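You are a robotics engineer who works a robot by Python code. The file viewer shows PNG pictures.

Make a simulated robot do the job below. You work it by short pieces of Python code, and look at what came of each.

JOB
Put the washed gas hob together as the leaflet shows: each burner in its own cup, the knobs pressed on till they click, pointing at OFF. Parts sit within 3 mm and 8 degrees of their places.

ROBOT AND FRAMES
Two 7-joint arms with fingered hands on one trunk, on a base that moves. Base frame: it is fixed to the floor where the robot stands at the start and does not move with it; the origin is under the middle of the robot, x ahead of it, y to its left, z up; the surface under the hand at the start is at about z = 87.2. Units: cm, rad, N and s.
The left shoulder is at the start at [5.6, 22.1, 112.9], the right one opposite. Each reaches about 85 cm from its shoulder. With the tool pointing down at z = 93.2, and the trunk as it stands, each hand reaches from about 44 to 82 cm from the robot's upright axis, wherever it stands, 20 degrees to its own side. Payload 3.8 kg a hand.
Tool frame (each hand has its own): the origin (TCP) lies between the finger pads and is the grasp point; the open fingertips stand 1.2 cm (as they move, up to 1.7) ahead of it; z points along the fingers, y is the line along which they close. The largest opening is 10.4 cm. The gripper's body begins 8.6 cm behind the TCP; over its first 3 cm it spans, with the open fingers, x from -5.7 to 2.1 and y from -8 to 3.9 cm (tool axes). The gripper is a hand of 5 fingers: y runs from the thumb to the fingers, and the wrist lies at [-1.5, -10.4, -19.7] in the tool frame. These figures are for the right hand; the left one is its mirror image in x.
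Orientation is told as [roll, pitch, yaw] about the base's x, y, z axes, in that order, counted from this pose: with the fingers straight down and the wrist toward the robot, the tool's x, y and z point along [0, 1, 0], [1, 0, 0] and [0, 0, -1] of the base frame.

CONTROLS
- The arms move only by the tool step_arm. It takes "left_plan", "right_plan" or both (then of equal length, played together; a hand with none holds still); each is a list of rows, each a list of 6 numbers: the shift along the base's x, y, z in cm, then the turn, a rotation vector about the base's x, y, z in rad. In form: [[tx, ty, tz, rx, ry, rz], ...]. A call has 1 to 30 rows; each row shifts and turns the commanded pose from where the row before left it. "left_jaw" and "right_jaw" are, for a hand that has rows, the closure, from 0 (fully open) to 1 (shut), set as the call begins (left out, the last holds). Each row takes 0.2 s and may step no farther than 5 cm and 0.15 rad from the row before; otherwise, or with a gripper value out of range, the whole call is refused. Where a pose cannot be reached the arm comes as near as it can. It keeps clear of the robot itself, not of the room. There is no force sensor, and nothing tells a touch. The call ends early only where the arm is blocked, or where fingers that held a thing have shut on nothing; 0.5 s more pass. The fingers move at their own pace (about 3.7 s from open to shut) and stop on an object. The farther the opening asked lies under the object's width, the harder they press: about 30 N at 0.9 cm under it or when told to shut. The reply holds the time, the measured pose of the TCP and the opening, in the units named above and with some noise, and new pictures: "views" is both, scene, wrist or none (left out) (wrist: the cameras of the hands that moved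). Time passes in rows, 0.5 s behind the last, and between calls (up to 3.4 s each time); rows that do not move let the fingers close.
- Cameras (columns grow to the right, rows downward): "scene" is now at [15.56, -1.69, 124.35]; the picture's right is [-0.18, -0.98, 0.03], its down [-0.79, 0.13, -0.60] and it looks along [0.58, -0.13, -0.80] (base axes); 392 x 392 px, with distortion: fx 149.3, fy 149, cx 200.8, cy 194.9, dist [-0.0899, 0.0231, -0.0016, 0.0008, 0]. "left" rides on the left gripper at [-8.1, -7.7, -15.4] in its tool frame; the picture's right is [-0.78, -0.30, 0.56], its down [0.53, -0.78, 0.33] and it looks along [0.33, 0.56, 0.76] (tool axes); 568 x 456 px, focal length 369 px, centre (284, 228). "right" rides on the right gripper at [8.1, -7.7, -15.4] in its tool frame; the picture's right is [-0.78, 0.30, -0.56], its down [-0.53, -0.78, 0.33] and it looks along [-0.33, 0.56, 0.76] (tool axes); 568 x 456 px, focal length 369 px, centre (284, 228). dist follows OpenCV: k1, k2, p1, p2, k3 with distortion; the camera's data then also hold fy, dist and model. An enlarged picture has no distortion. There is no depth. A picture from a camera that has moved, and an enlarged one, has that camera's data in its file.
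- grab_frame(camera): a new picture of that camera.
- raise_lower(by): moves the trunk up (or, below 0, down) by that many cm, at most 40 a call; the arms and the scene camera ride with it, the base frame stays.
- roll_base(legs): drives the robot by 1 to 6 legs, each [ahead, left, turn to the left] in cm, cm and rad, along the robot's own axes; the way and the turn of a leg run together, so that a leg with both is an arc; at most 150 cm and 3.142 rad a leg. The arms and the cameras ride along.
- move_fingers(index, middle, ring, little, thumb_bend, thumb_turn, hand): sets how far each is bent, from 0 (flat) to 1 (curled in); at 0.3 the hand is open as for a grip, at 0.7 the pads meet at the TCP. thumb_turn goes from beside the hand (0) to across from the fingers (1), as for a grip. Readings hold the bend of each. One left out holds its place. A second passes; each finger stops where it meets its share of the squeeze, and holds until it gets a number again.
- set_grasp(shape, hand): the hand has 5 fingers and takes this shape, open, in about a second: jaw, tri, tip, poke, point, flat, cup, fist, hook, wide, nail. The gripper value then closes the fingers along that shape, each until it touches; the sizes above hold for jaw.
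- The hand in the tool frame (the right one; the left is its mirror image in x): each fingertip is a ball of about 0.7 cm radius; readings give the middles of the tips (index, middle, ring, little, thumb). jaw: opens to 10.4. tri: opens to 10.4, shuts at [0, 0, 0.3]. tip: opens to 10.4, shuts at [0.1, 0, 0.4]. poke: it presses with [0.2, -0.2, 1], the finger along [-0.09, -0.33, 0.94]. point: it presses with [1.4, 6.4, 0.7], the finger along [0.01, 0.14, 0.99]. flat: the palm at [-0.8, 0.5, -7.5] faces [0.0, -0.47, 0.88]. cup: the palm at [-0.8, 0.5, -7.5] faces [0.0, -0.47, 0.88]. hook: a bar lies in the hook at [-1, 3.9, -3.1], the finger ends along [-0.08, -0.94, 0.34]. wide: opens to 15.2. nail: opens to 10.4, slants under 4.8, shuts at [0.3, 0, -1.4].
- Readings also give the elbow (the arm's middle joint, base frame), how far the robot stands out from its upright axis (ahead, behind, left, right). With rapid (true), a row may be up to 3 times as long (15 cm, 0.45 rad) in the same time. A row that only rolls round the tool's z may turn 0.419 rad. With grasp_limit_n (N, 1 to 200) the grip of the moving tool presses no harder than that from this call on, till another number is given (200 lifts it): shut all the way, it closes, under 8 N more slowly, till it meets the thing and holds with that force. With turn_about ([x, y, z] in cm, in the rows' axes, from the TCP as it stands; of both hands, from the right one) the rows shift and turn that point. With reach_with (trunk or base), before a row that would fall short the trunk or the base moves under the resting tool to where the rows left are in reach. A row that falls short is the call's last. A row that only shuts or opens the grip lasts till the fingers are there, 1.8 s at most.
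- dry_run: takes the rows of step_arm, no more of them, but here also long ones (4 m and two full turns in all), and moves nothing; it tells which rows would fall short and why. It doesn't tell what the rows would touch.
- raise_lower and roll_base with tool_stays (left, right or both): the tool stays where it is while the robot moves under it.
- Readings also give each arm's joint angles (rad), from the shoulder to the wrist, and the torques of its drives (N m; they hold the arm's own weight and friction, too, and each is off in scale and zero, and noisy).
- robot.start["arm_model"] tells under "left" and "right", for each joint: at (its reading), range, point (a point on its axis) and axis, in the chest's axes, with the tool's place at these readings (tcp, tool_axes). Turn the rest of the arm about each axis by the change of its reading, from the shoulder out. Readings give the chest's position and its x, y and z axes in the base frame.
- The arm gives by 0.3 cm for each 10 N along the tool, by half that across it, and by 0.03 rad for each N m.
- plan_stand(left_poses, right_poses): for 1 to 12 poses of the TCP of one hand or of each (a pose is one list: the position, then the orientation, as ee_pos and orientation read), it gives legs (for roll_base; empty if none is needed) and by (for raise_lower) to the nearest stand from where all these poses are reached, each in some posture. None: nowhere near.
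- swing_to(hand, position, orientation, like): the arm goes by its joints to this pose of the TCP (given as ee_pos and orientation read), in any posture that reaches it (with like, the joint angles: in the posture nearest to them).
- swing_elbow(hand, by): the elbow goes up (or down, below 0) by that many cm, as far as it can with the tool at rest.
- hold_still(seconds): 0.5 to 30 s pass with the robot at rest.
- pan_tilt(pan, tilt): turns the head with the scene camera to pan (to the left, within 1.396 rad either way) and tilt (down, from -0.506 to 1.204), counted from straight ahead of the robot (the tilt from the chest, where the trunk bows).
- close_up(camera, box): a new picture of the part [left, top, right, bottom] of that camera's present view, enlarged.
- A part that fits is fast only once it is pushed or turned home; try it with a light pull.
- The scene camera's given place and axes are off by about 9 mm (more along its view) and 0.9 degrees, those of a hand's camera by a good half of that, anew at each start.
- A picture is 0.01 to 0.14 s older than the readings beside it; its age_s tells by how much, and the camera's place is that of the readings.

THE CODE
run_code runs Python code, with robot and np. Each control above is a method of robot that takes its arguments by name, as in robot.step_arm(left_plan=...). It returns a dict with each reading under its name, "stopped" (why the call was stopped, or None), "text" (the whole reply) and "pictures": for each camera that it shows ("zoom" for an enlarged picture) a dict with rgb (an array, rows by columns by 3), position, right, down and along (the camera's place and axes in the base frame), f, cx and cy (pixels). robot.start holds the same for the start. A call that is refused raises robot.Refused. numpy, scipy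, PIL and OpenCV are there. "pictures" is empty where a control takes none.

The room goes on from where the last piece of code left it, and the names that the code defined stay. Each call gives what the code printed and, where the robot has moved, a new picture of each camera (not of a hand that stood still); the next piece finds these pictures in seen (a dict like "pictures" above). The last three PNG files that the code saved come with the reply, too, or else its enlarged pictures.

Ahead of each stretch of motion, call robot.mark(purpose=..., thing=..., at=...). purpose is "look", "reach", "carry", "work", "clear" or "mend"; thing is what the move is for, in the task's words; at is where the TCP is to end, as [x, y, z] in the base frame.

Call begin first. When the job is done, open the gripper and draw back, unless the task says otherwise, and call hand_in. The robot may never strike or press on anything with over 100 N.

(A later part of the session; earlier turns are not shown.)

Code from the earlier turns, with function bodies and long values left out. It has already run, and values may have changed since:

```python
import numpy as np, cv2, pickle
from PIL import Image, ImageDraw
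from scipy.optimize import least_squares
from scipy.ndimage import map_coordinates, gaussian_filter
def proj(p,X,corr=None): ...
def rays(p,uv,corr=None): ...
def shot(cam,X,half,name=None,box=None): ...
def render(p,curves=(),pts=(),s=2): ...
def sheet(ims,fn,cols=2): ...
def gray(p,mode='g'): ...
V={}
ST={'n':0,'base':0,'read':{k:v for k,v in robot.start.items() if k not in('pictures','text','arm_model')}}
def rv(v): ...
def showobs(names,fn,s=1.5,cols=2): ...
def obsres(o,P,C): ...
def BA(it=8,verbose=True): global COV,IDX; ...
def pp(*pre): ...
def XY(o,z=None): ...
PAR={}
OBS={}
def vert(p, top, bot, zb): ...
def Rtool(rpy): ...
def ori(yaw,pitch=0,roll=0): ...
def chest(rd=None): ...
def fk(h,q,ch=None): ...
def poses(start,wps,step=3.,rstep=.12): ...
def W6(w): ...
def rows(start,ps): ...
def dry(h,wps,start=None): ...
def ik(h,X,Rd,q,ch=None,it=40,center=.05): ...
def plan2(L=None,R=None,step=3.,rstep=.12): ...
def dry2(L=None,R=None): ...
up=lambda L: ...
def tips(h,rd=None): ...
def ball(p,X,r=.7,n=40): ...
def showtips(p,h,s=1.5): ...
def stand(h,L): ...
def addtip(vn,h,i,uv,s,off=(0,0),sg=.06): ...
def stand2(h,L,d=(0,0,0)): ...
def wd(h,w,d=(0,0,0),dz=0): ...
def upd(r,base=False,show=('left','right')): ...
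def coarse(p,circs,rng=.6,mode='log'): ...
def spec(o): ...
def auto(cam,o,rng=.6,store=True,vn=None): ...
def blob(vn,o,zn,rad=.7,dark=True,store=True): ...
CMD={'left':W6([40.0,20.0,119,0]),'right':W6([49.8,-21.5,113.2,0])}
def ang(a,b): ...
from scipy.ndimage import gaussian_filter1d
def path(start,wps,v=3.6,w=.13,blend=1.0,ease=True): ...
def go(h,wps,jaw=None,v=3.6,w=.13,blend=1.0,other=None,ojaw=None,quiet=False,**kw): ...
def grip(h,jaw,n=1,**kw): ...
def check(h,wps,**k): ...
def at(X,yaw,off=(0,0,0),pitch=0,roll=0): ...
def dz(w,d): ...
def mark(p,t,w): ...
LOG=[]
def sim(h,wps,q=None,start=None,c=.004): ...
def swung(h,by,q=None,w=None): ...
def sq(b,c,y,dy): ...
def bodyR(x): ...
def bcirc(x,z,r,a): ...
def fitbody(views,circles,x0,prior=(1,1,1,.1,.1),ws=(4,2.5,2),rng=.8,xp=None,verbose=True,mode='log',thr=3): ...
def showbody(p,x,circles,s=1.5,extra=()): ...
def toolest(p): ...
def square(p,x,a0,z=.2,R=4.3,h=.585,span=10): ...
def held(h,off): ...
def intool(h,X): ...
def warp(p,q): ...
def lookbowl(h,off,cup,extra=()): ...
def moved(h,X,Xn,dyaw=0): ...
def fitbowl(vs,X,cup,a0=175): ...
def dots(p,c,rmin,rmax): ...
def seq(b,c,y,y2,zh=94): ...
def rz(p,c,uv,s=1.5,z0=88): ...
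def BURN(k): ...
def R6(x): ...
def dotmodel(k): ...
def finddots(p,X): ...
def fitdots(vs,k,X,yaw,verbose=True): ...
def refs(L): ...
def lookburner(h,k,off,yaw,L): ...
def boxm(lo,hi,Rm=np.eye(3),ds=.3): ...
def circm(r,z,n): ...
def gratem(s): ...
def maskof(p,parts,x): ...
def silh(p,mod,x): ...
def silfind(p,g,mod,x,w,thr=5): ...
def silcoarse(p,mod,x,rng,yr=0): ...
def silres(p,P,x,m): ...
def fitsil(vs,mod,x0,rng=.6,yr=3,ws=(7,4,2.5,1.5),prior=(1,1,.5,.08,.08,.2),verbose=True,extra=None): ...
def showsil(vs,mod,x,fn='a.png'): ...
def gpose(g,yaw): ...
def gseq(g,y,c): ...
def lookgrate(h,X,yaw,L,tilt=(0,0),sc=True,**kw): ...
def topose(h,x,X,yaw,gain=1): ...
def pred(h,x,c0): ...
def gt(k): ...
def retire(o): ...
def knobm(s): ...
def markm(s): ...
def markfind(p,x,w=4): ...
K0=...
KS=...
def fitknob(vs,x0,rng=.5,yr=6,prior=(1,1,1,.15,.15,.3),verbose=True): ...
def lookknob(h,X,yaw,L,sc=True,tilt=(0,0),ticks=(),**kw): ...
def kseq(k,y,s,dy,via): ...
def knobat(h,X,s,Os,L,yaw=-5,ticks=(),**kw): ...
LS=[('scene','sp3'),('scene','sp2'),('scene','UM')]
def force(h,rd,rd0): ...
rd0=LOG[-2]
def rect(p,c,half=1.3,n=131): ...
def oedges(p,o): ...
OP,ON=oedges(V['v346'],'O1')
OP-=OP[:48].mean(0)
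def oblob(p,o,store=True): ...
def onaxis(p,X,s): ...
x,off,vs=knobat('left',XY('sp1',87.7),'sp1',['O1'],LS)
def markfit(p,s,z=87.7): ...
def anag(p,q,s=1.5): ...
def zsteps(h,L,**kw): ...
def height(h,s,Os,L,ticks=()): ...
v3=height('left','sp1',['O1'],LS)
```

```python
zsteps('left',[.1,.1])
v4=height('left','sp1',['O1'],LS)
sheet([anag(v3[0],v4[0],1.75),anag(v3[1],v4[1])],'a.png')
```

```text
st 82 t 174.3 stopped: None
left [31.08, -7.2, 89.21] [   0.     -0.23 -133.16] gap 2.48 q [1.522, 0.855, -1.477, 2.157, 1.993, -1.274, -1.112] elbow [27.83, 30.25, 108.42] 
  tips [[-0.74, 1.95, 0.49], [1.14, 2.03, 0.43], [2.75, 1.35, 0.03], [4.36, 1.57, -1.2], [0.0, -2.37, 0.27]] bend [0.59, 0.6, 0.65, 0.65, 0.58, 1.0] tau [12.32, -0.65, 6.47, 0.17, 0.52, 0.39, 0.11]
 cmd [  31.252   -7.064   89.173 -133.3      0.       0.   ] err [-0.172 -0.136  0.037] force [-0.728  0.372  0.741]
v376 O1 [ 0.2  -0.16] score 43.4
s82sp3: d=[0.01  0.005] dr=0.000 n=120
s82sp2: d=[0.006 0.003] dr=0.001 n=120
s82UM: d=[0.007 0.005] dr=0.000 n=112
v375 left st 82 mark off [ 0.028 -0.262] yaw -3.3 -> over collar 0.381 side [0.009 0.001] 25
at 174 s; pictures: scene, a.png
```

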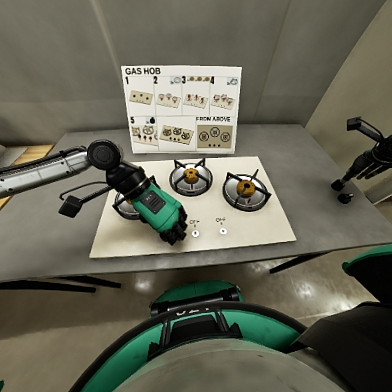

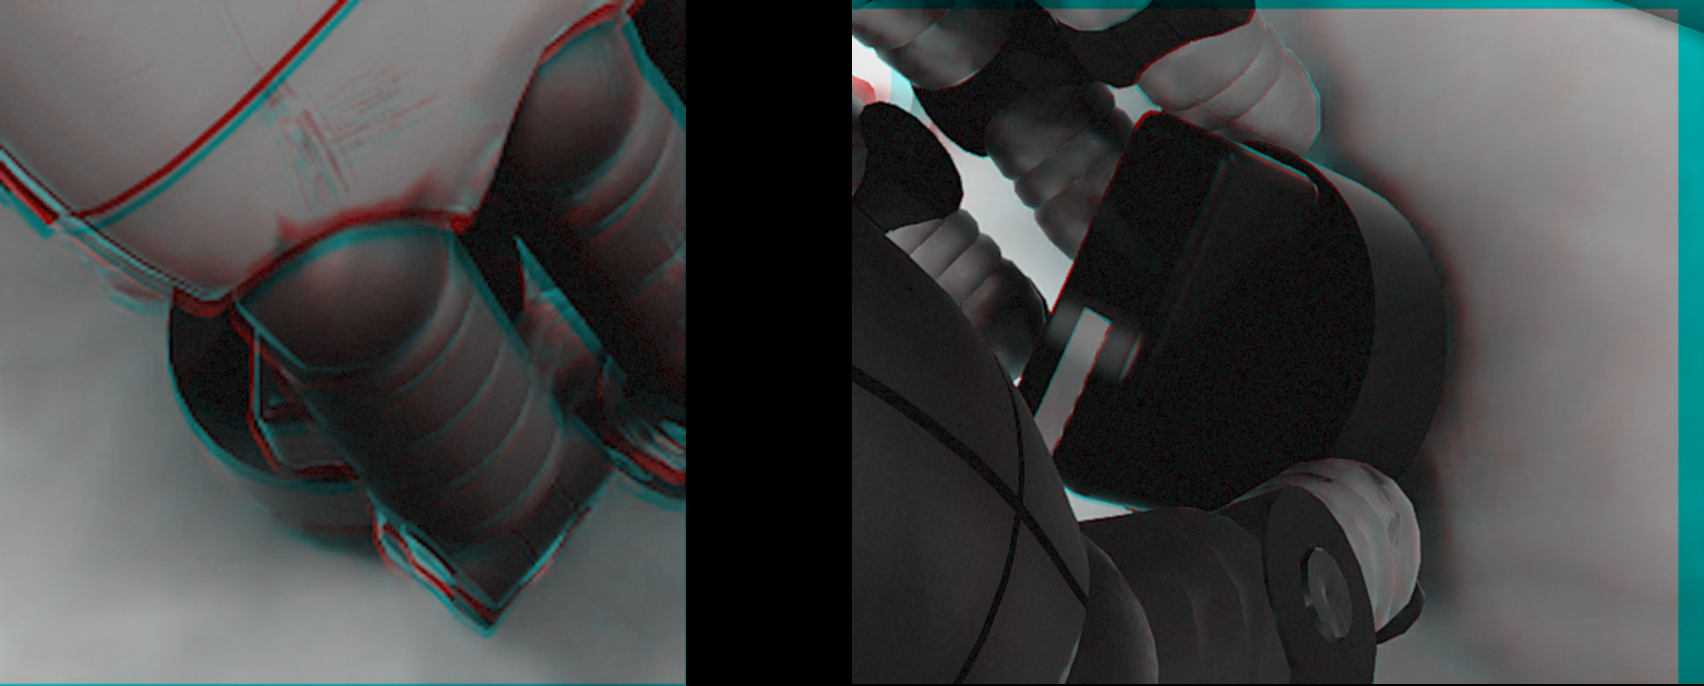

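```python
def track(p0,p1,X0,X1,half=.45):
    n=61; s=np.linspace(-half,half,n); G=np.dstack([*np.meshgrid(s,s),np.zeros((n,n))])
    samp=lambda p,g,X:(lambda S:map_coordinates(g,[S[...,1]-.5,S[...,0]-.5],order=1))(proj(p,X+G))
    nz=lambda a:(a-a.mean())/a.std(); T=nz(samp(p0,gaussian_filter(gray(p0,'log'),1),X0)); g=gaussian_filter(gray(p1,'log'),1); best=np.zeros(3)
    for st,m in((.04,8),(.005,8)):
        C=[best+[i*st,j*st,0] for i in range(-m,m+1) for j in range(-m,m+1)]; sc=[(nz(samp(p1,g,X1+c))*T).mean() for c in C]; best=C[np.argmax(sc)]
    return X1+best,max(sc)
co=rv([0,0,np.radians(-5)])@[-1.75,.75,2.6]
x78=np.array([31.274,-7.363,88.941])
for a,b,z in [('v347','v348',88.94),('v359','v360',87.75),('v362','v363',87.65),(v3[0]['name'],v3[1]['name'],87.65),(v4[0]['name'],v4[1]['name'],87.9)]:
    Xs,sc=track(V['v347'],V[a],x78+co,XY('sp1',z)+co); xm=markfit(V[b],'sp1',z)
    L_=[]
    for p,X,o_ in((V[a],Xs,co),(V[b],xm[:3]+[0,0,2.84],np.array([0,0,2.84]))):
        o,d=rays(p,proj(p,X)); L_.append((o-o_,np.eye(3)-np.outer(d,d)))
    P=np.linalg.solve(sum(M for o,M in L_),sum(M@o for o,M in L_)); print('   ==>',V[a]['st'],(P-XY('sp1',PAR['col.z'])),round(sc,3),'gap',round(np.linalg.norm(L_[0][1]@(P-L_[0][0])),3),'cmd z',V[a]['read']['cmd']['left'][2].round(3),'fk z',fk('left',V[a]['read']['left_joint angles'])[0])
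```

```text
v348 left st 78 mark off [-0.036 -0.005] yaw -5.1 -> over collar 1.306 side [-0.037 -0.003] 22
   ==> 78 [-0.027 -0.008  1.307] 1.0 gap 0.01 cmd z 90.173 fk z [30.981 -7.131 90.472]
v360 left st 79 mark off [ 0.008 -0.016] yaw -4.5 -> over collar 0.133 side [0.007 0.   ] 25
   ==> 79 [ 0.021 -0.026  0.111] 0.99 gap 0.014 cmd z 88.873 fk z [31.024 -7.219 89.287]
v363 left st 80 mark off [-0.027  0.04 ] yaw -4.2 -> over collar -0.037 side [-0.024 -0.002] 24
   ==> 80 [-0.015  0.017 -0.007] 0.985 gap 0.012 cmd z 88.023 fk z [31.102 -7.223 88.91 ]
v369 left st 81 mark off [-0.009  0.055] yaw -4.3 -> over collar -0.054 side [-0.005 -0.   ] 26
   ==> 81 [ 0.001  0.019 -0.025] 0.987 gap 0.009 cmd z 88.973 fk z [31.013 -7.103 89.068]
v375 left st 82 mark off [ 0.013 -0.095] yaw -3.5 -> over collar 0.378 side [0.007 0.   ] 25
   ==> 82 [ 0.008 -0.087  0.269] 0.977 gap 0.005 cmd z 89.173 fk z [31.023 -7.154 89.329]
at 174 s; pictures: none, as the robot has not moved
```

```python
import inspect
r=robot.grab_frame(camera='scene'); print([k for k in r.keys()])
from PIL import Image
p=shot('scene',np.array([68,-15.5,97.]),22)
q=shot('left',XY('sp1',88.5),4)
s=shot('scene',XY('sp2',88.),2.5)
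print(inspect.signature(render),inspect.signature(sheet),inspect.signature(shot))
Image.fromarray(p['rgb']).resize((1176,1176),Image.LANCZOS).save('a.png')
sheet([render(q,s=1.5),render(s,s=1.7)],'b.png')
for rd in LOG[-8:]:
    print(rd['time'],rd['cmd']['left'][:3],rd['left_ee_pos'],rd['left_finger_gap'],force('left',rd,rd0))
```

```text
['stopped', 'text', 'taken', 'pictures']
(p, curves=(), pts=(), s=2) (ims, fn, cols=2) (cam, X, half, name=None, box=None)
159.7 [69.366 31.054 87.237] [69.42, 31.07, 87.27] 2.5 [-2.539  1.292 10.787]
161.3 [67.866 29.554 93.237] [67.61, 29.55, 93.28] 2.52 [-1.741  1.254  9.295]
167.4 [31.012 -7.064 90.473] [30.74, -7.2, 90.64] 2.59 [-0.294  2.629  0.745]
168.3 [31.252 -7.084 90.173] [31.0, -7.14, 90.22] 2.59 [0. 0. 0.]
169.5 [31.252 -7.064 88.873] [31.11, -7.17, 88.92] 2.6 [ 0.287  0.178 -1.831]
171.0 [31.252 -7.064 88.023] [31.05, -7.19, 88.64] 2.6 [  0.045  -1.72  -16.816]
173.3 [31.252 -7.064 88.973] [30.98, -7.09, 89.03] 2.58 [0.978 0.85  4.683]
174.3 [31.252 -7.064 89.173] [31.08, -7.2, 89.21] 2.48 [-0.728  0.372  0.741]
at 174 s; pictures: a.png, b.png
```

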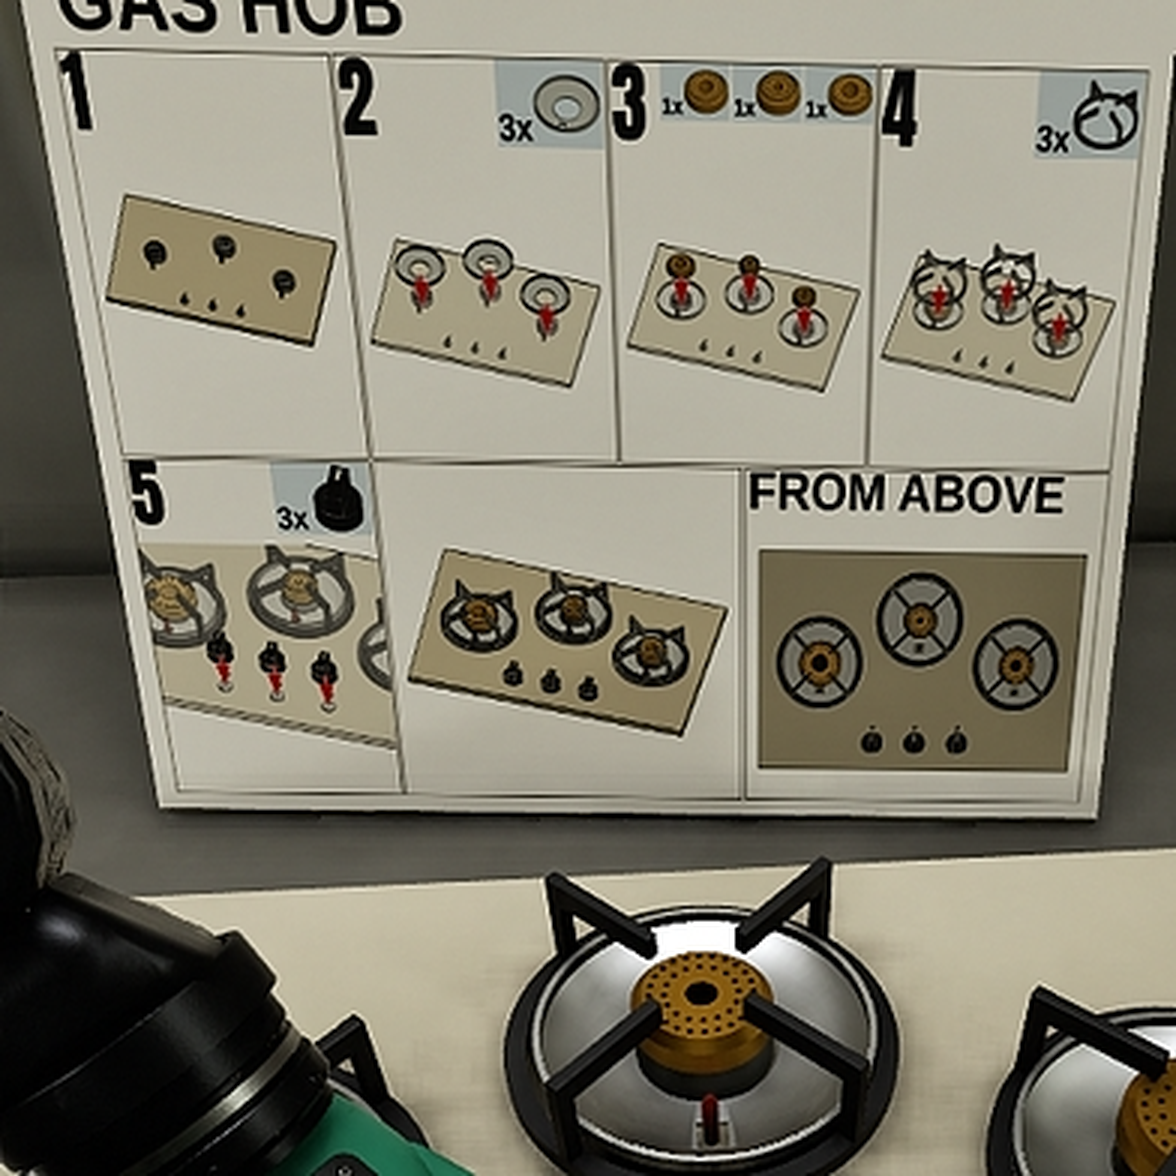

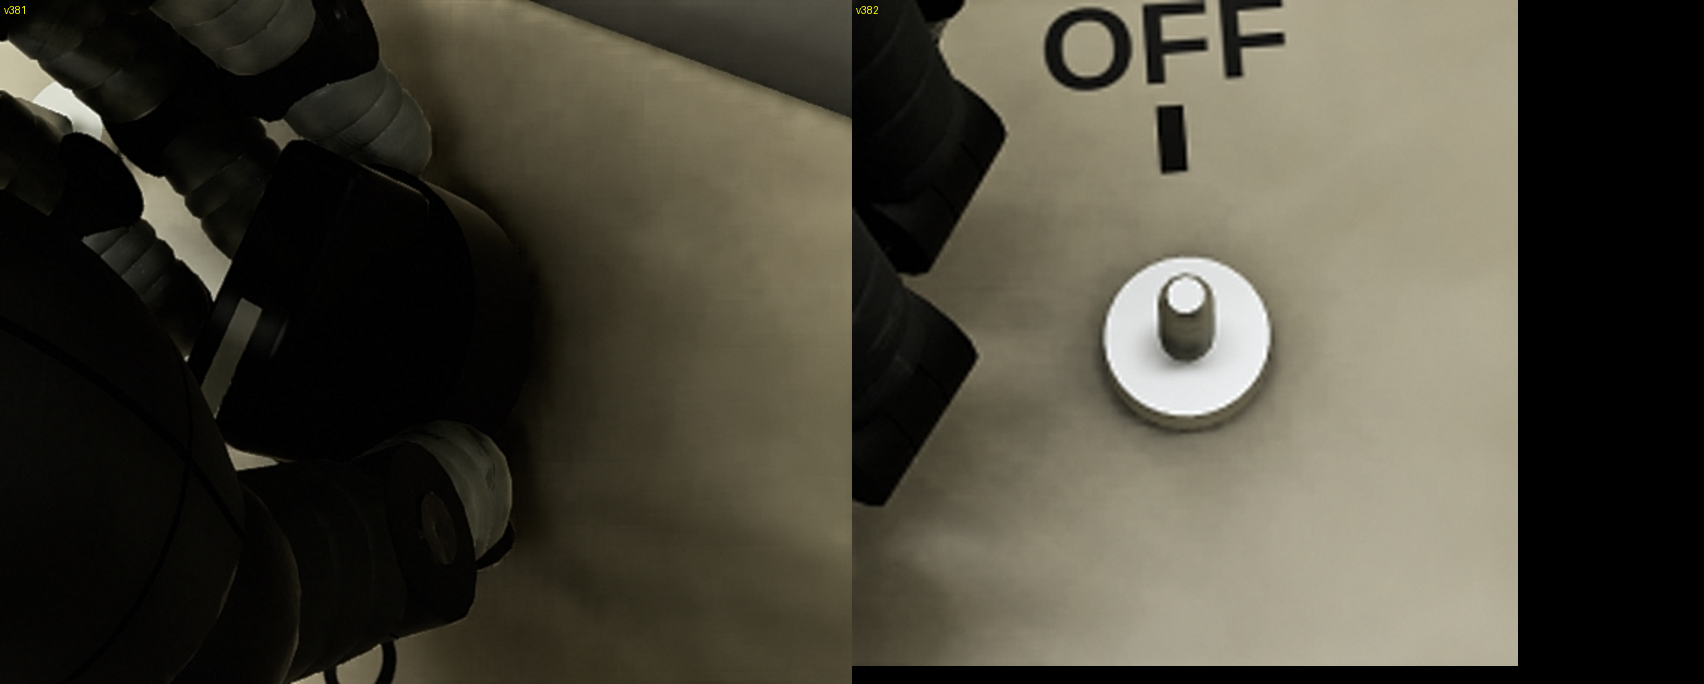

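```python
w=dz(CMD['left'],1.4)
mark('mend','left knob',w)
zsteps('left',[0.6,0.8])
x,off,vs=knobat('left',held('left',(0.36,-0.03,1.28)),'sp1',['O1'],LS,ticks=())
```

```text
st 83 t 175.3 stopped: None
left [30.96, -7.18, 90.6] [   0.     -0.23 -133.16] gap 2.55 q [1.539, 0.855, -1.45, 2.162, 2.018, -1.293, -1.094] elbow [27.93, 30.09, 109.31] 
  tips [[-0.76, 1.96, 0.42], [1.14, 2.03, 0.43], [2.75, 1.35, 0.03], [4.36, 1.57, -1.2], [0.0, -2.37, 0.27]] bend [0.6, 0.6, 0.65, 0.65, 0.58, 1.0] tau [12.16, -0.47, 6.35, -0.14, 0.5, 0.19, 0.05]
 cmd [  31.252   -7.064   90.573 -133.3      0.       0.   ] err [-0.292 -0.116  0.027] force [-0.398  0.885  0.076]
v385 O1 [ 0.04 -0.04] score 61.5
s83sp3: d=[ 0.005 -0.001] dr=0.000 n=120
s83sp2: d=[ 0.002 -0.001] dr=0.000 n=120
s83UM: d=[ 0.004 -0.001] dr=0.001 n=112
  v384 left [31.33  -7.417 89.294] [ 0.608 -0.468 -3.352] 61 20 rms 0.53
  v383 scene [31.352 -7.416 89.296] [ 0.547 -0.44  -3.349] 30 1 rms 0.46
KNOB [31.337 -7.415 89.308] [ 0.547 -0.439 -3.348] gap [0.01 0.01] off spindle [ 0.046 -0.061] over collar 1.671 in tool [ 0.352 -0.058  1.272] tool est-cmd [-0.208 -0.151  0.007]
at 175 s; pictures: scene, left, a.png
```

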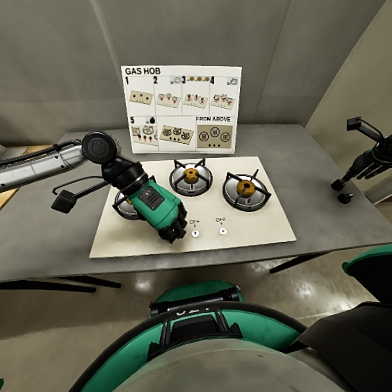

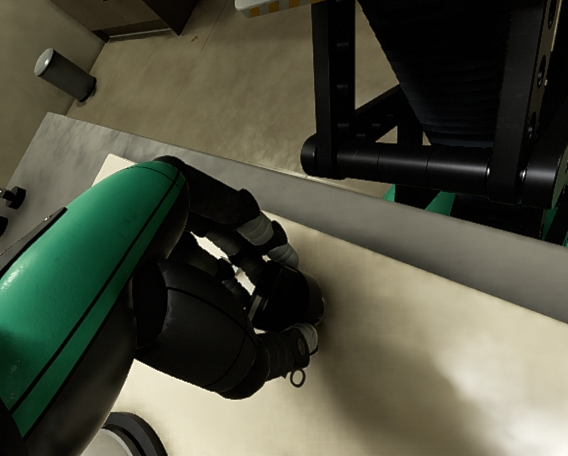

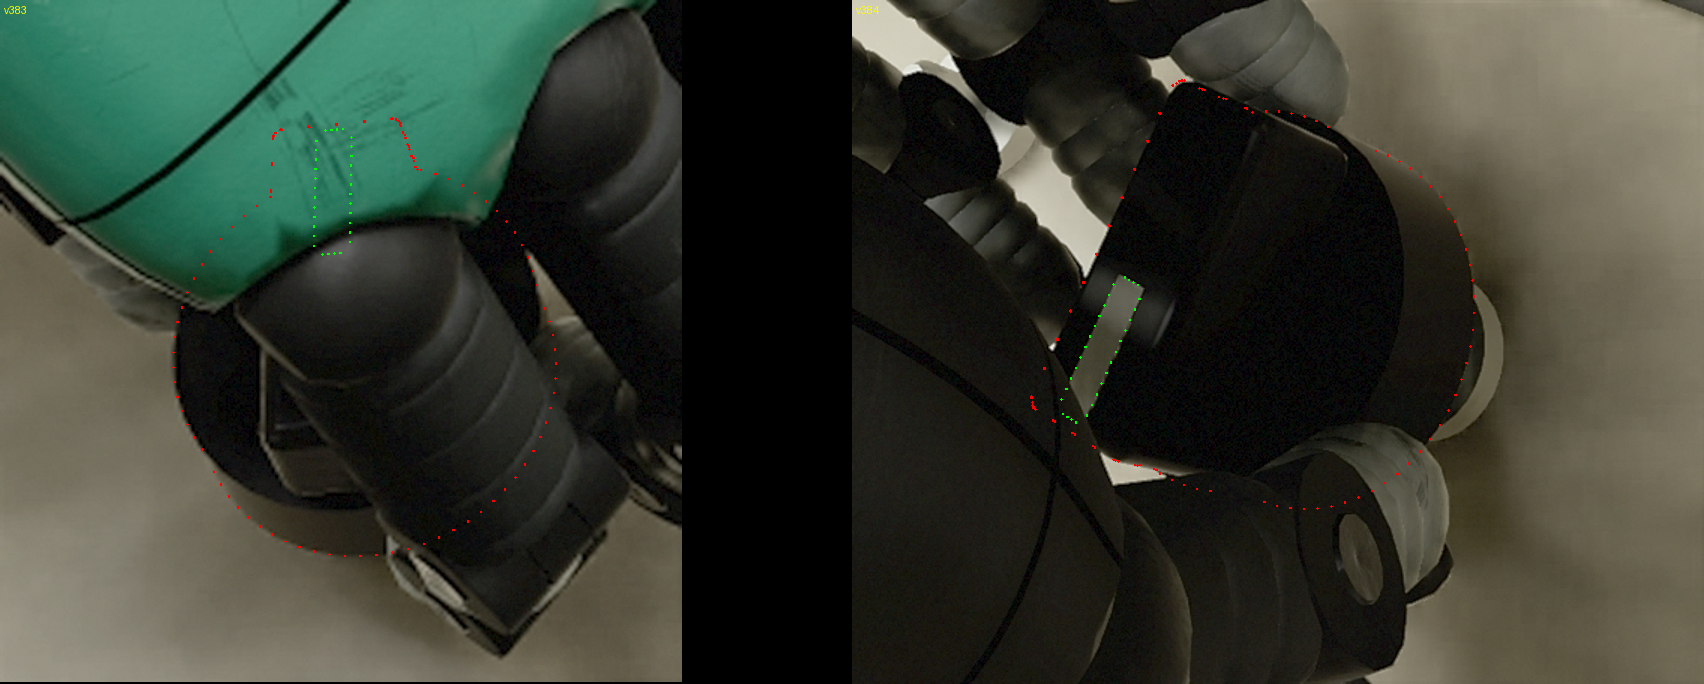

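```python
rd0=LOG[-1]
w=CMD['left'].copy(); w[2]=87.3
mark('work','left knob',w)
w1=CMD['left']+np.array([-0.04,0.05,-0.45,-1.0,0,0]); w2=w1.copy(); w2[2]=88.85
go('left',[w1,w2],v=0.45)
print('force',force('left',LOG[-1],rd0))
vs=height('left','sp1',['O1'],LS)
zsteps('left',[-0.25])
vs2=height('left','sp1',['O1'],LS)
sheet([render(vs[1],s=1.5),render(vs2[1],s=1.5)],'a.png')
```

```text
st 84 t 176.9 stopped: None
left [31.05, -7.22, 89.01] [   0.06   -0.17 -134.01] gap 2.65 q [1.508, 0.848, -1.47, 2.15, 1.986, -1.283, -1.124] elbow [27.75, 30.09, 108.12] 
  tips [[-0.76, 1.96, 0.42], [1.1, 2.04, 0.44], [2.75, 1.35, 0.03], [4.36, 1.57, -1.2], [0.0, -2.37, 0.27]] bend [0.6, 0.6, 0.65, 0.65, 0.58, 1.0] tau [11.75, 0.4, 5.73, -0.2, 0.12, 0.31, -0.01]
  left cmd [  31.212   -7.014   88.85  -134.3      0.       0.   ] err [-0.162 -0.206  0.16 ] rows 6
NOTE ["left joints allow a turn about the tool's z of: [2.443, -0.873]"]
force [ 0.384  1.317 -1.853]
v391 O1 [-0.1   0.03] score 39.6
s84sp3: d=[ 0.008 -0.005] dr=0.000 n=120
s84sp2: d=[ 0.006 -0.006] dr=0.000 n=120
s84UM: d=[ 0.008 -0.004] dr=0.001 n=112
v390 left st 84 mark off [ 0.049 -0.027] yaw -3.5 -> over collar 0.099 side [0.047 0.003] 26
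st 85 t 177.6 stopped: None
left [31.04, -7.22, 88.7] [   0.06   -0.17 -133.9 ] gap 2.5 q [1.504, 0.85, -1.471, 2.15, 1.984, -1.281, -1.127] elbow [27.59, 30.38, 108.22] 
  tips [[-0.76, 1.96, 0.42], [1.1, 2.04, 0.44], [2.75, 1.35, 0.03], [4.36, 1.57, -1.2], [0.0, -2.37, 0.27]] bend [0.6, 0.6, 0.65, 0.65, 0.58, 1.0] tau [10.9, 0.3, 5.46, -0.25, -0.12, 0.35, -0.07]
 cmd [  31.212   -7.014   88.6   -134.3      0.       0.   ] err [-0.172 -0.206  0.1  ] force [ 0.357  0.458 -4.069]
v397 O1 [ 0.07 -0.08] score 38.7
s85sp3: d=[ 0.006 -0.007] dr=0.000 n=120
s85sp2: d=[ 0.001 -0.009] dr=0.001 n=120
s85UM: d=[ 0.003 -0.008] dr=0.001 n=112
v396 left st 85 mark off [-0.011  0.08 ] yaw -3.8 -> over collar -0.034 side [-0.006 -0.   ] 25
at 178 s; pictures: scene, left, a.png
```

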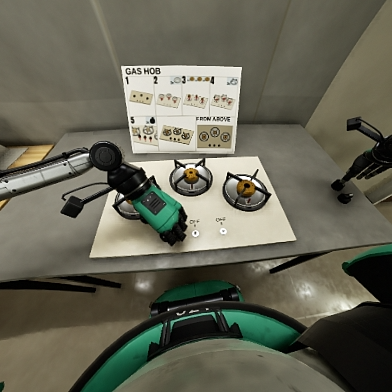

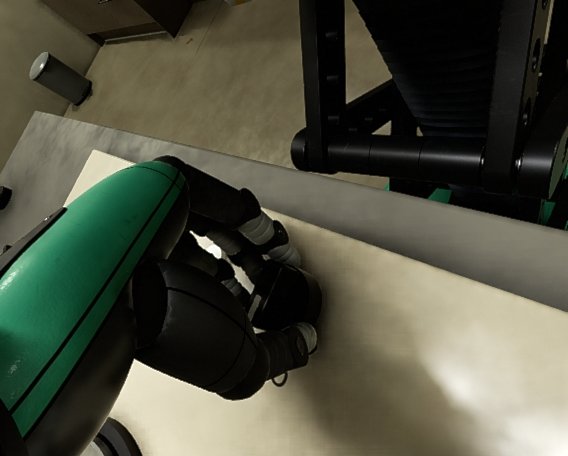

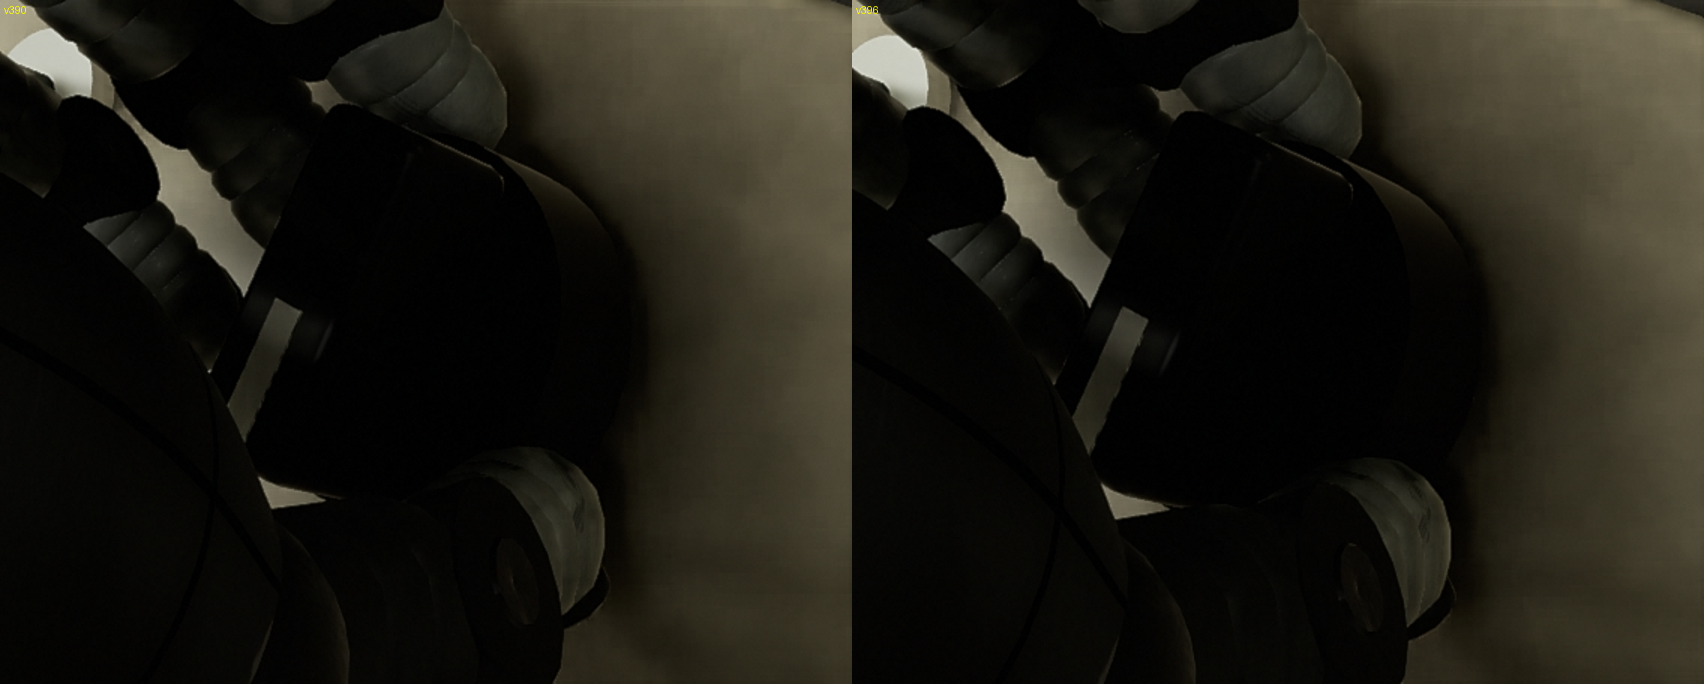

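```python
zsteps('left',[-0.4,-0.4,-0.35,-0.25])
vs3=height('left','sp1',['O1'],LS)
sheet([render(vs2[1],s=1.5),render(vs3[1],s=1.5),render(vs2[0],s=1.5),render(vs3[0],s=1.5)],'a.png')
```

```text
st 86 t 178.7 stopped: None
left [31.1, -7.24, 88.43] [   0.46   -0.17 -134.01] gap 2.65 q [1.494, 0.852, -1.471, 2.15, 1.972, -1.274, -1.134] elbow [27.59, 30.14, 108.09] 
  tips [[-0.73, 1.86, 0.35], [1.25, 1.87, 0.33], [2.75, 1.35, 0.03], [4.36, 1.57, -1.2], [-0.09, -2.31, 0.21]] bend [0.61, 0.61, 0.65, 0.65, 0.57, 1.0] tau [4.22, -0.3, -2.25, -1.05, -2.1, 0.1, -0.2]
 cmd [  31.212   -7.014   87.2   -134.3      0.       0.   ] err [-0.112 -0.226  1.23 ] force [ -1.346  -3.814 -30.132]
v403 O1 [ 0.01 -0.04] score 35.8
s86sp3: d=[-0.002 -0.001] dr=-0.000 n=120
s86sp2: d=[-0.006 -0.005] dr=0.001 n=120
s86UM: d=[-0.005 -0.001] dr=0.002 n=111
v402 left st 86 mark off [0.001 0.122] yaw -4.2 -> over collar -0.079 side [0.01  0.001] 22
at 179 s; pictures: scene, left, a.png
```

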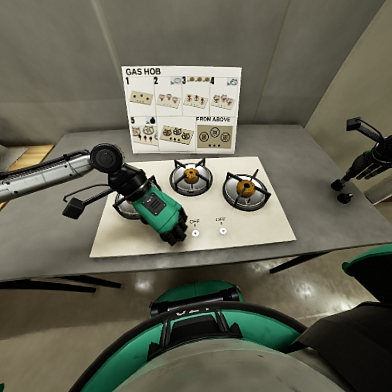

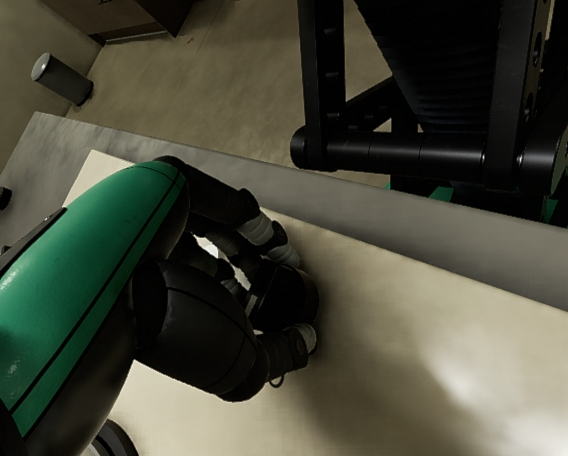

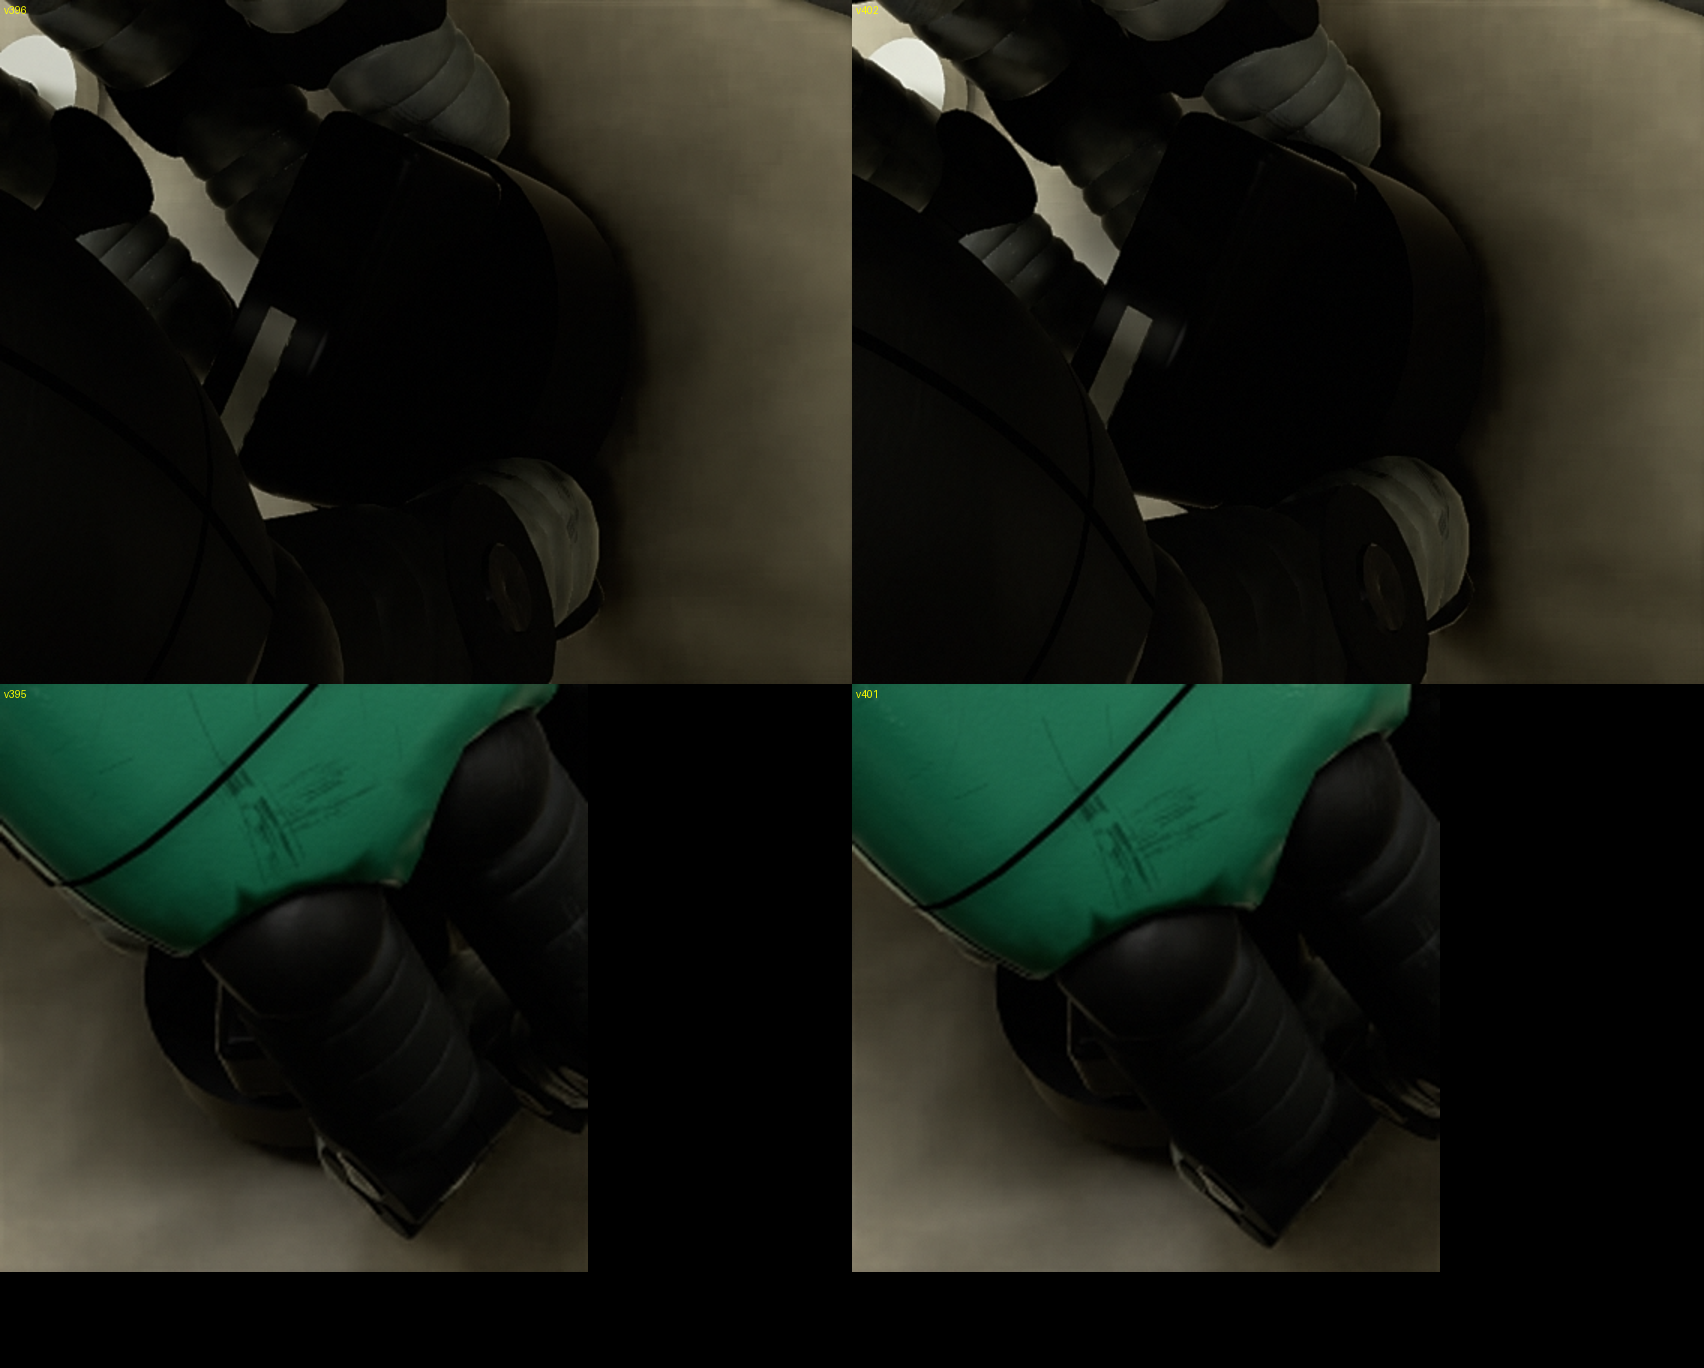

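```python
def marktool(p,s):
    x=markfit(p,s); o,d=rays(p,proj(p,np.r_[x[:2],x[2]+KS[9]])); t,R=toolest(p); return R.T@(o-t),R.T@d
def markz(p,s,xy):
    o,d=marktool(p,s); t=((np.array(xy)-o[:2])@d[:2])/(d[:2]@d[:2]); return o+d*t+[0,0,KS[9]]
zsteps('left',[0.6,0.6,0.3,0.15])
vs4=height('left','sp1',['O1'],LS)
for v in (vs,vs2,vs3,vs4): print('  in tool',markz(v[1],'sp1',(0.352,-0.058)))
sheet([render(vs2[1],s=1.5),render(vs4[1],s=1.5),render(vs2[0],s=1.5),render(vs4[0],s=1.5)],'a.png')
```

```text
st 87 t 180.0 stopped: None
left [30.95, -7.07, 88.9] [   0.     -0.23 -134.01] gap 2.4 q [1.524, 0.855, -1.487, 2.157, 1.993, -1.272, -1.127] elbow [27.86, 30.41, 108.56] 
  tips [[-0.7, 2.02, 0.47], [1.16, 1.99, 0.39], [2.75, 1.35, 0.03], [4.36, 1.57, -1.2], [0.09, -2.3, 0.24]] bend [0.6, 0.6, 0.65, 0.65, 0.57, 1.0] tau [12.69, -0.68, 7.15, 0.66, 1.16, 0.09, 0.17]
 cmd [  31.212   -7.014   88.85  -134.3      0.       0.   ] err [-0.262 -0.056  0.05 ] force [-1.661  0.624  3.994]
v409 O1 [0.01 0.01] score 38.8
s87sp3: d=[0.008 0.   ] dr=-0.000 n=120
s87sp2: d=[ 0.006 -0.002] dr=0.000 n=120
s87UM: d=[0.008 0.   ] dr=0.001 n=112
v408 left st 87 mark off [-0.002  0.095] yaw -3.4 -> over collar -0.051 side [0.004 0.   ] 25
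v390 left st 84 mark off [ 0.048 -0.03 ] yaw -3.4 -> over collar 0.102 side [0.046 0.003] 26
  in tool [ 0.33  -0.034  1.206]
v396 left st 85 mark off [-0.01   0.081] yaw -3.9 -> over collar -0.035 side [-0.005 -0.   ] 26
  in tool [ 0.305 -0.007  1.203]
v402 left st 86 mark off [0.001 0.123] yaw -4.2 -> over collar -0.079 side [0.01  0.001] 22
  in tool [ 0.353 -0.059  0.894]
v408 left st 87 mark off [-0.002  0.095] yaw -3.4 -> over collar -0.051 side [0.004 0.   ] 25
  in tool [ 0.338 -0.043  1.174]
at 180 s; pictures: scene, left, a.png
```

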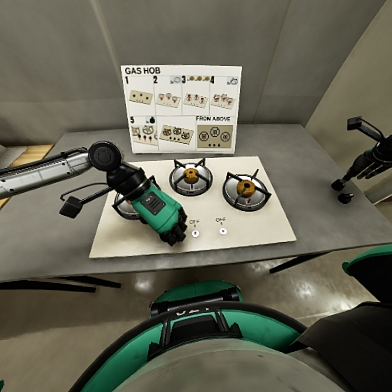

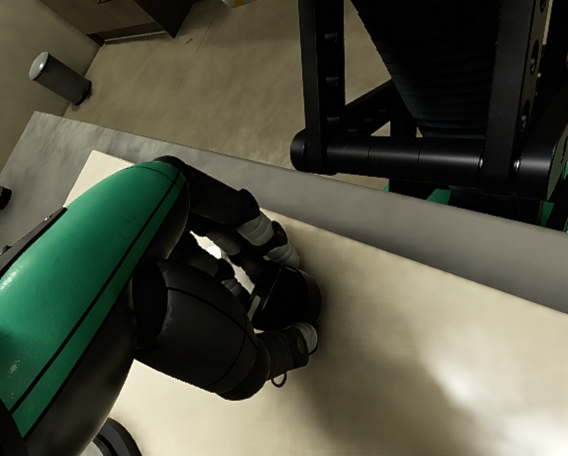

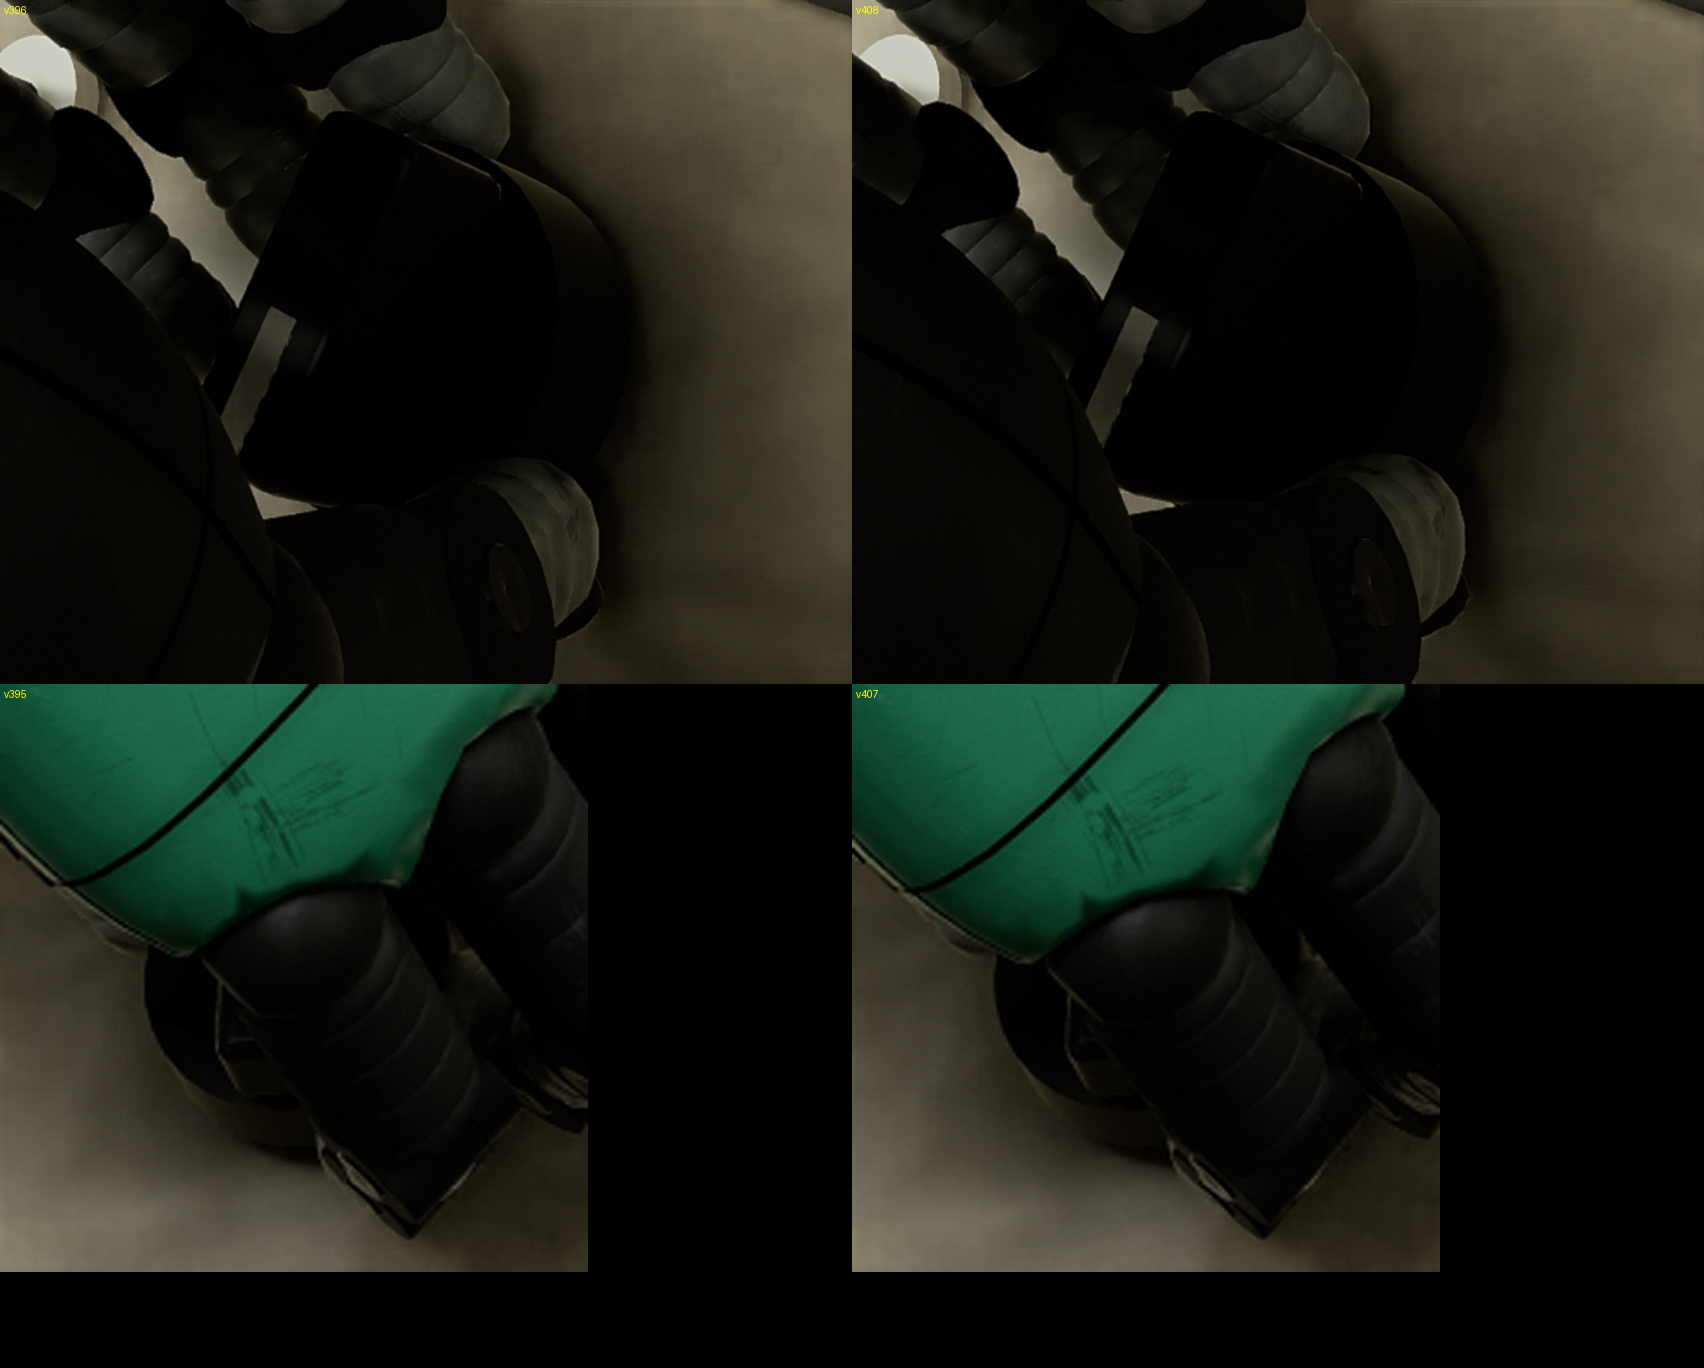

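```python
c=CMD['left']
wpsL=[dz(c,4.5),np.array([34,2,98,-115,0,0.]),np.array([40,24,101,-65,0,0.])]
print(check('left',wpsL)); print(sim('left',wpsL))
wr=at(K0['k2'][:3],-65,(-.2,0,1.23)); print(wr,CMD['right'],K0)
wp=at(XY('sp2',89.3),116.2,(-.2,0,1.23))
print(check('right',[wr,dz(wr,5),np.array([41,-45,96,65,0,0.]),dz(wp,3.5),wp]))
print(sim('right',[wr,dz(wr,5),np.array([41,-45,96,65,0,0.]),dz(wp,3.5),wp]))
```

```text
every row is in reach
True
[  31.2   -7.    93.4 -134.3] q [ 1.59  0.85 -1.41  2.16  2.08 -1.34 -1.08] err 0.0 elbow [ 28.  30. 110.] clear 21.9
[  34.    2.   98. -115.] q [ 1.63  1.21 -1.3   2.2   2.19 -1.38 -1.02] err 0.0 elbow [ 20.  36. 112.] clear 23.3
[ 40.  24. 101. -65.] q [ 1.63  1.72 -1.24  1.96  2.17 -1.35 -0.88] err 0.0 elbow [  5.  39. 114.] clear 26.9
[ 1.631  1.722 -1.244  1.963  2.168 -1.353 -0.884]
[ 39.257 -68.817  87.25  -65.      0.      0.   ] [ 39.257 -68.817  91.45  -65.      0.      0.   ] {'k1': array([69.04 , 31.191, 86.02 ,  0.   ,  0.   ,  3.448]), 'k2': array([ 39.076, -68.902,  86.02 ,   0.   ,   0.   ,   3.031]), 'k3': array([ 33.652, -67.332,  86.02 ,   0.   ,   0.   ,  -1.624])}
every row is in reach
True
[ 39.3 -68.8  87.2 -65. ] q [ 0.73  1.94 -0.95  2.04  0.98 -1.07  1.65] err 0.0 elbow [  4. -62. 121.] clear 36.8
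[ 39.3 -68.8  92.2 -65. ] q [ 0.78  2.01 -0.87  2.06  1.11 -1.13  1.55] err 0.0 elbow [  2. -62. 122.] clear 37.5
[ 41. -45.  96.  65.] q [ 1.22  1.71 -1.    2.03  2.14 -1.15 -0.89] err 0.0 elbow [  6. -63. 115.] clear 30.4
[ 30.4 -14.9  94.  116.2] q [ 1.32  0.83 -1.13  2.27  1.83 -1.33 -0.66] err 0.0 elbow [ 27. -54. 105.] clear 18.0
[ 30.4 -14.9  90.5 116.2] q [ 1.26  0.85 -1.18  2.27  1.76 -1.28 -0.71] err 0.0 elbow [ 26. -54. 104.] clear 16.8
[ 1.258  0.849 -1.18   2.272  1.757 -1.282 -0.707]
at 180 s; pictures: scene
```

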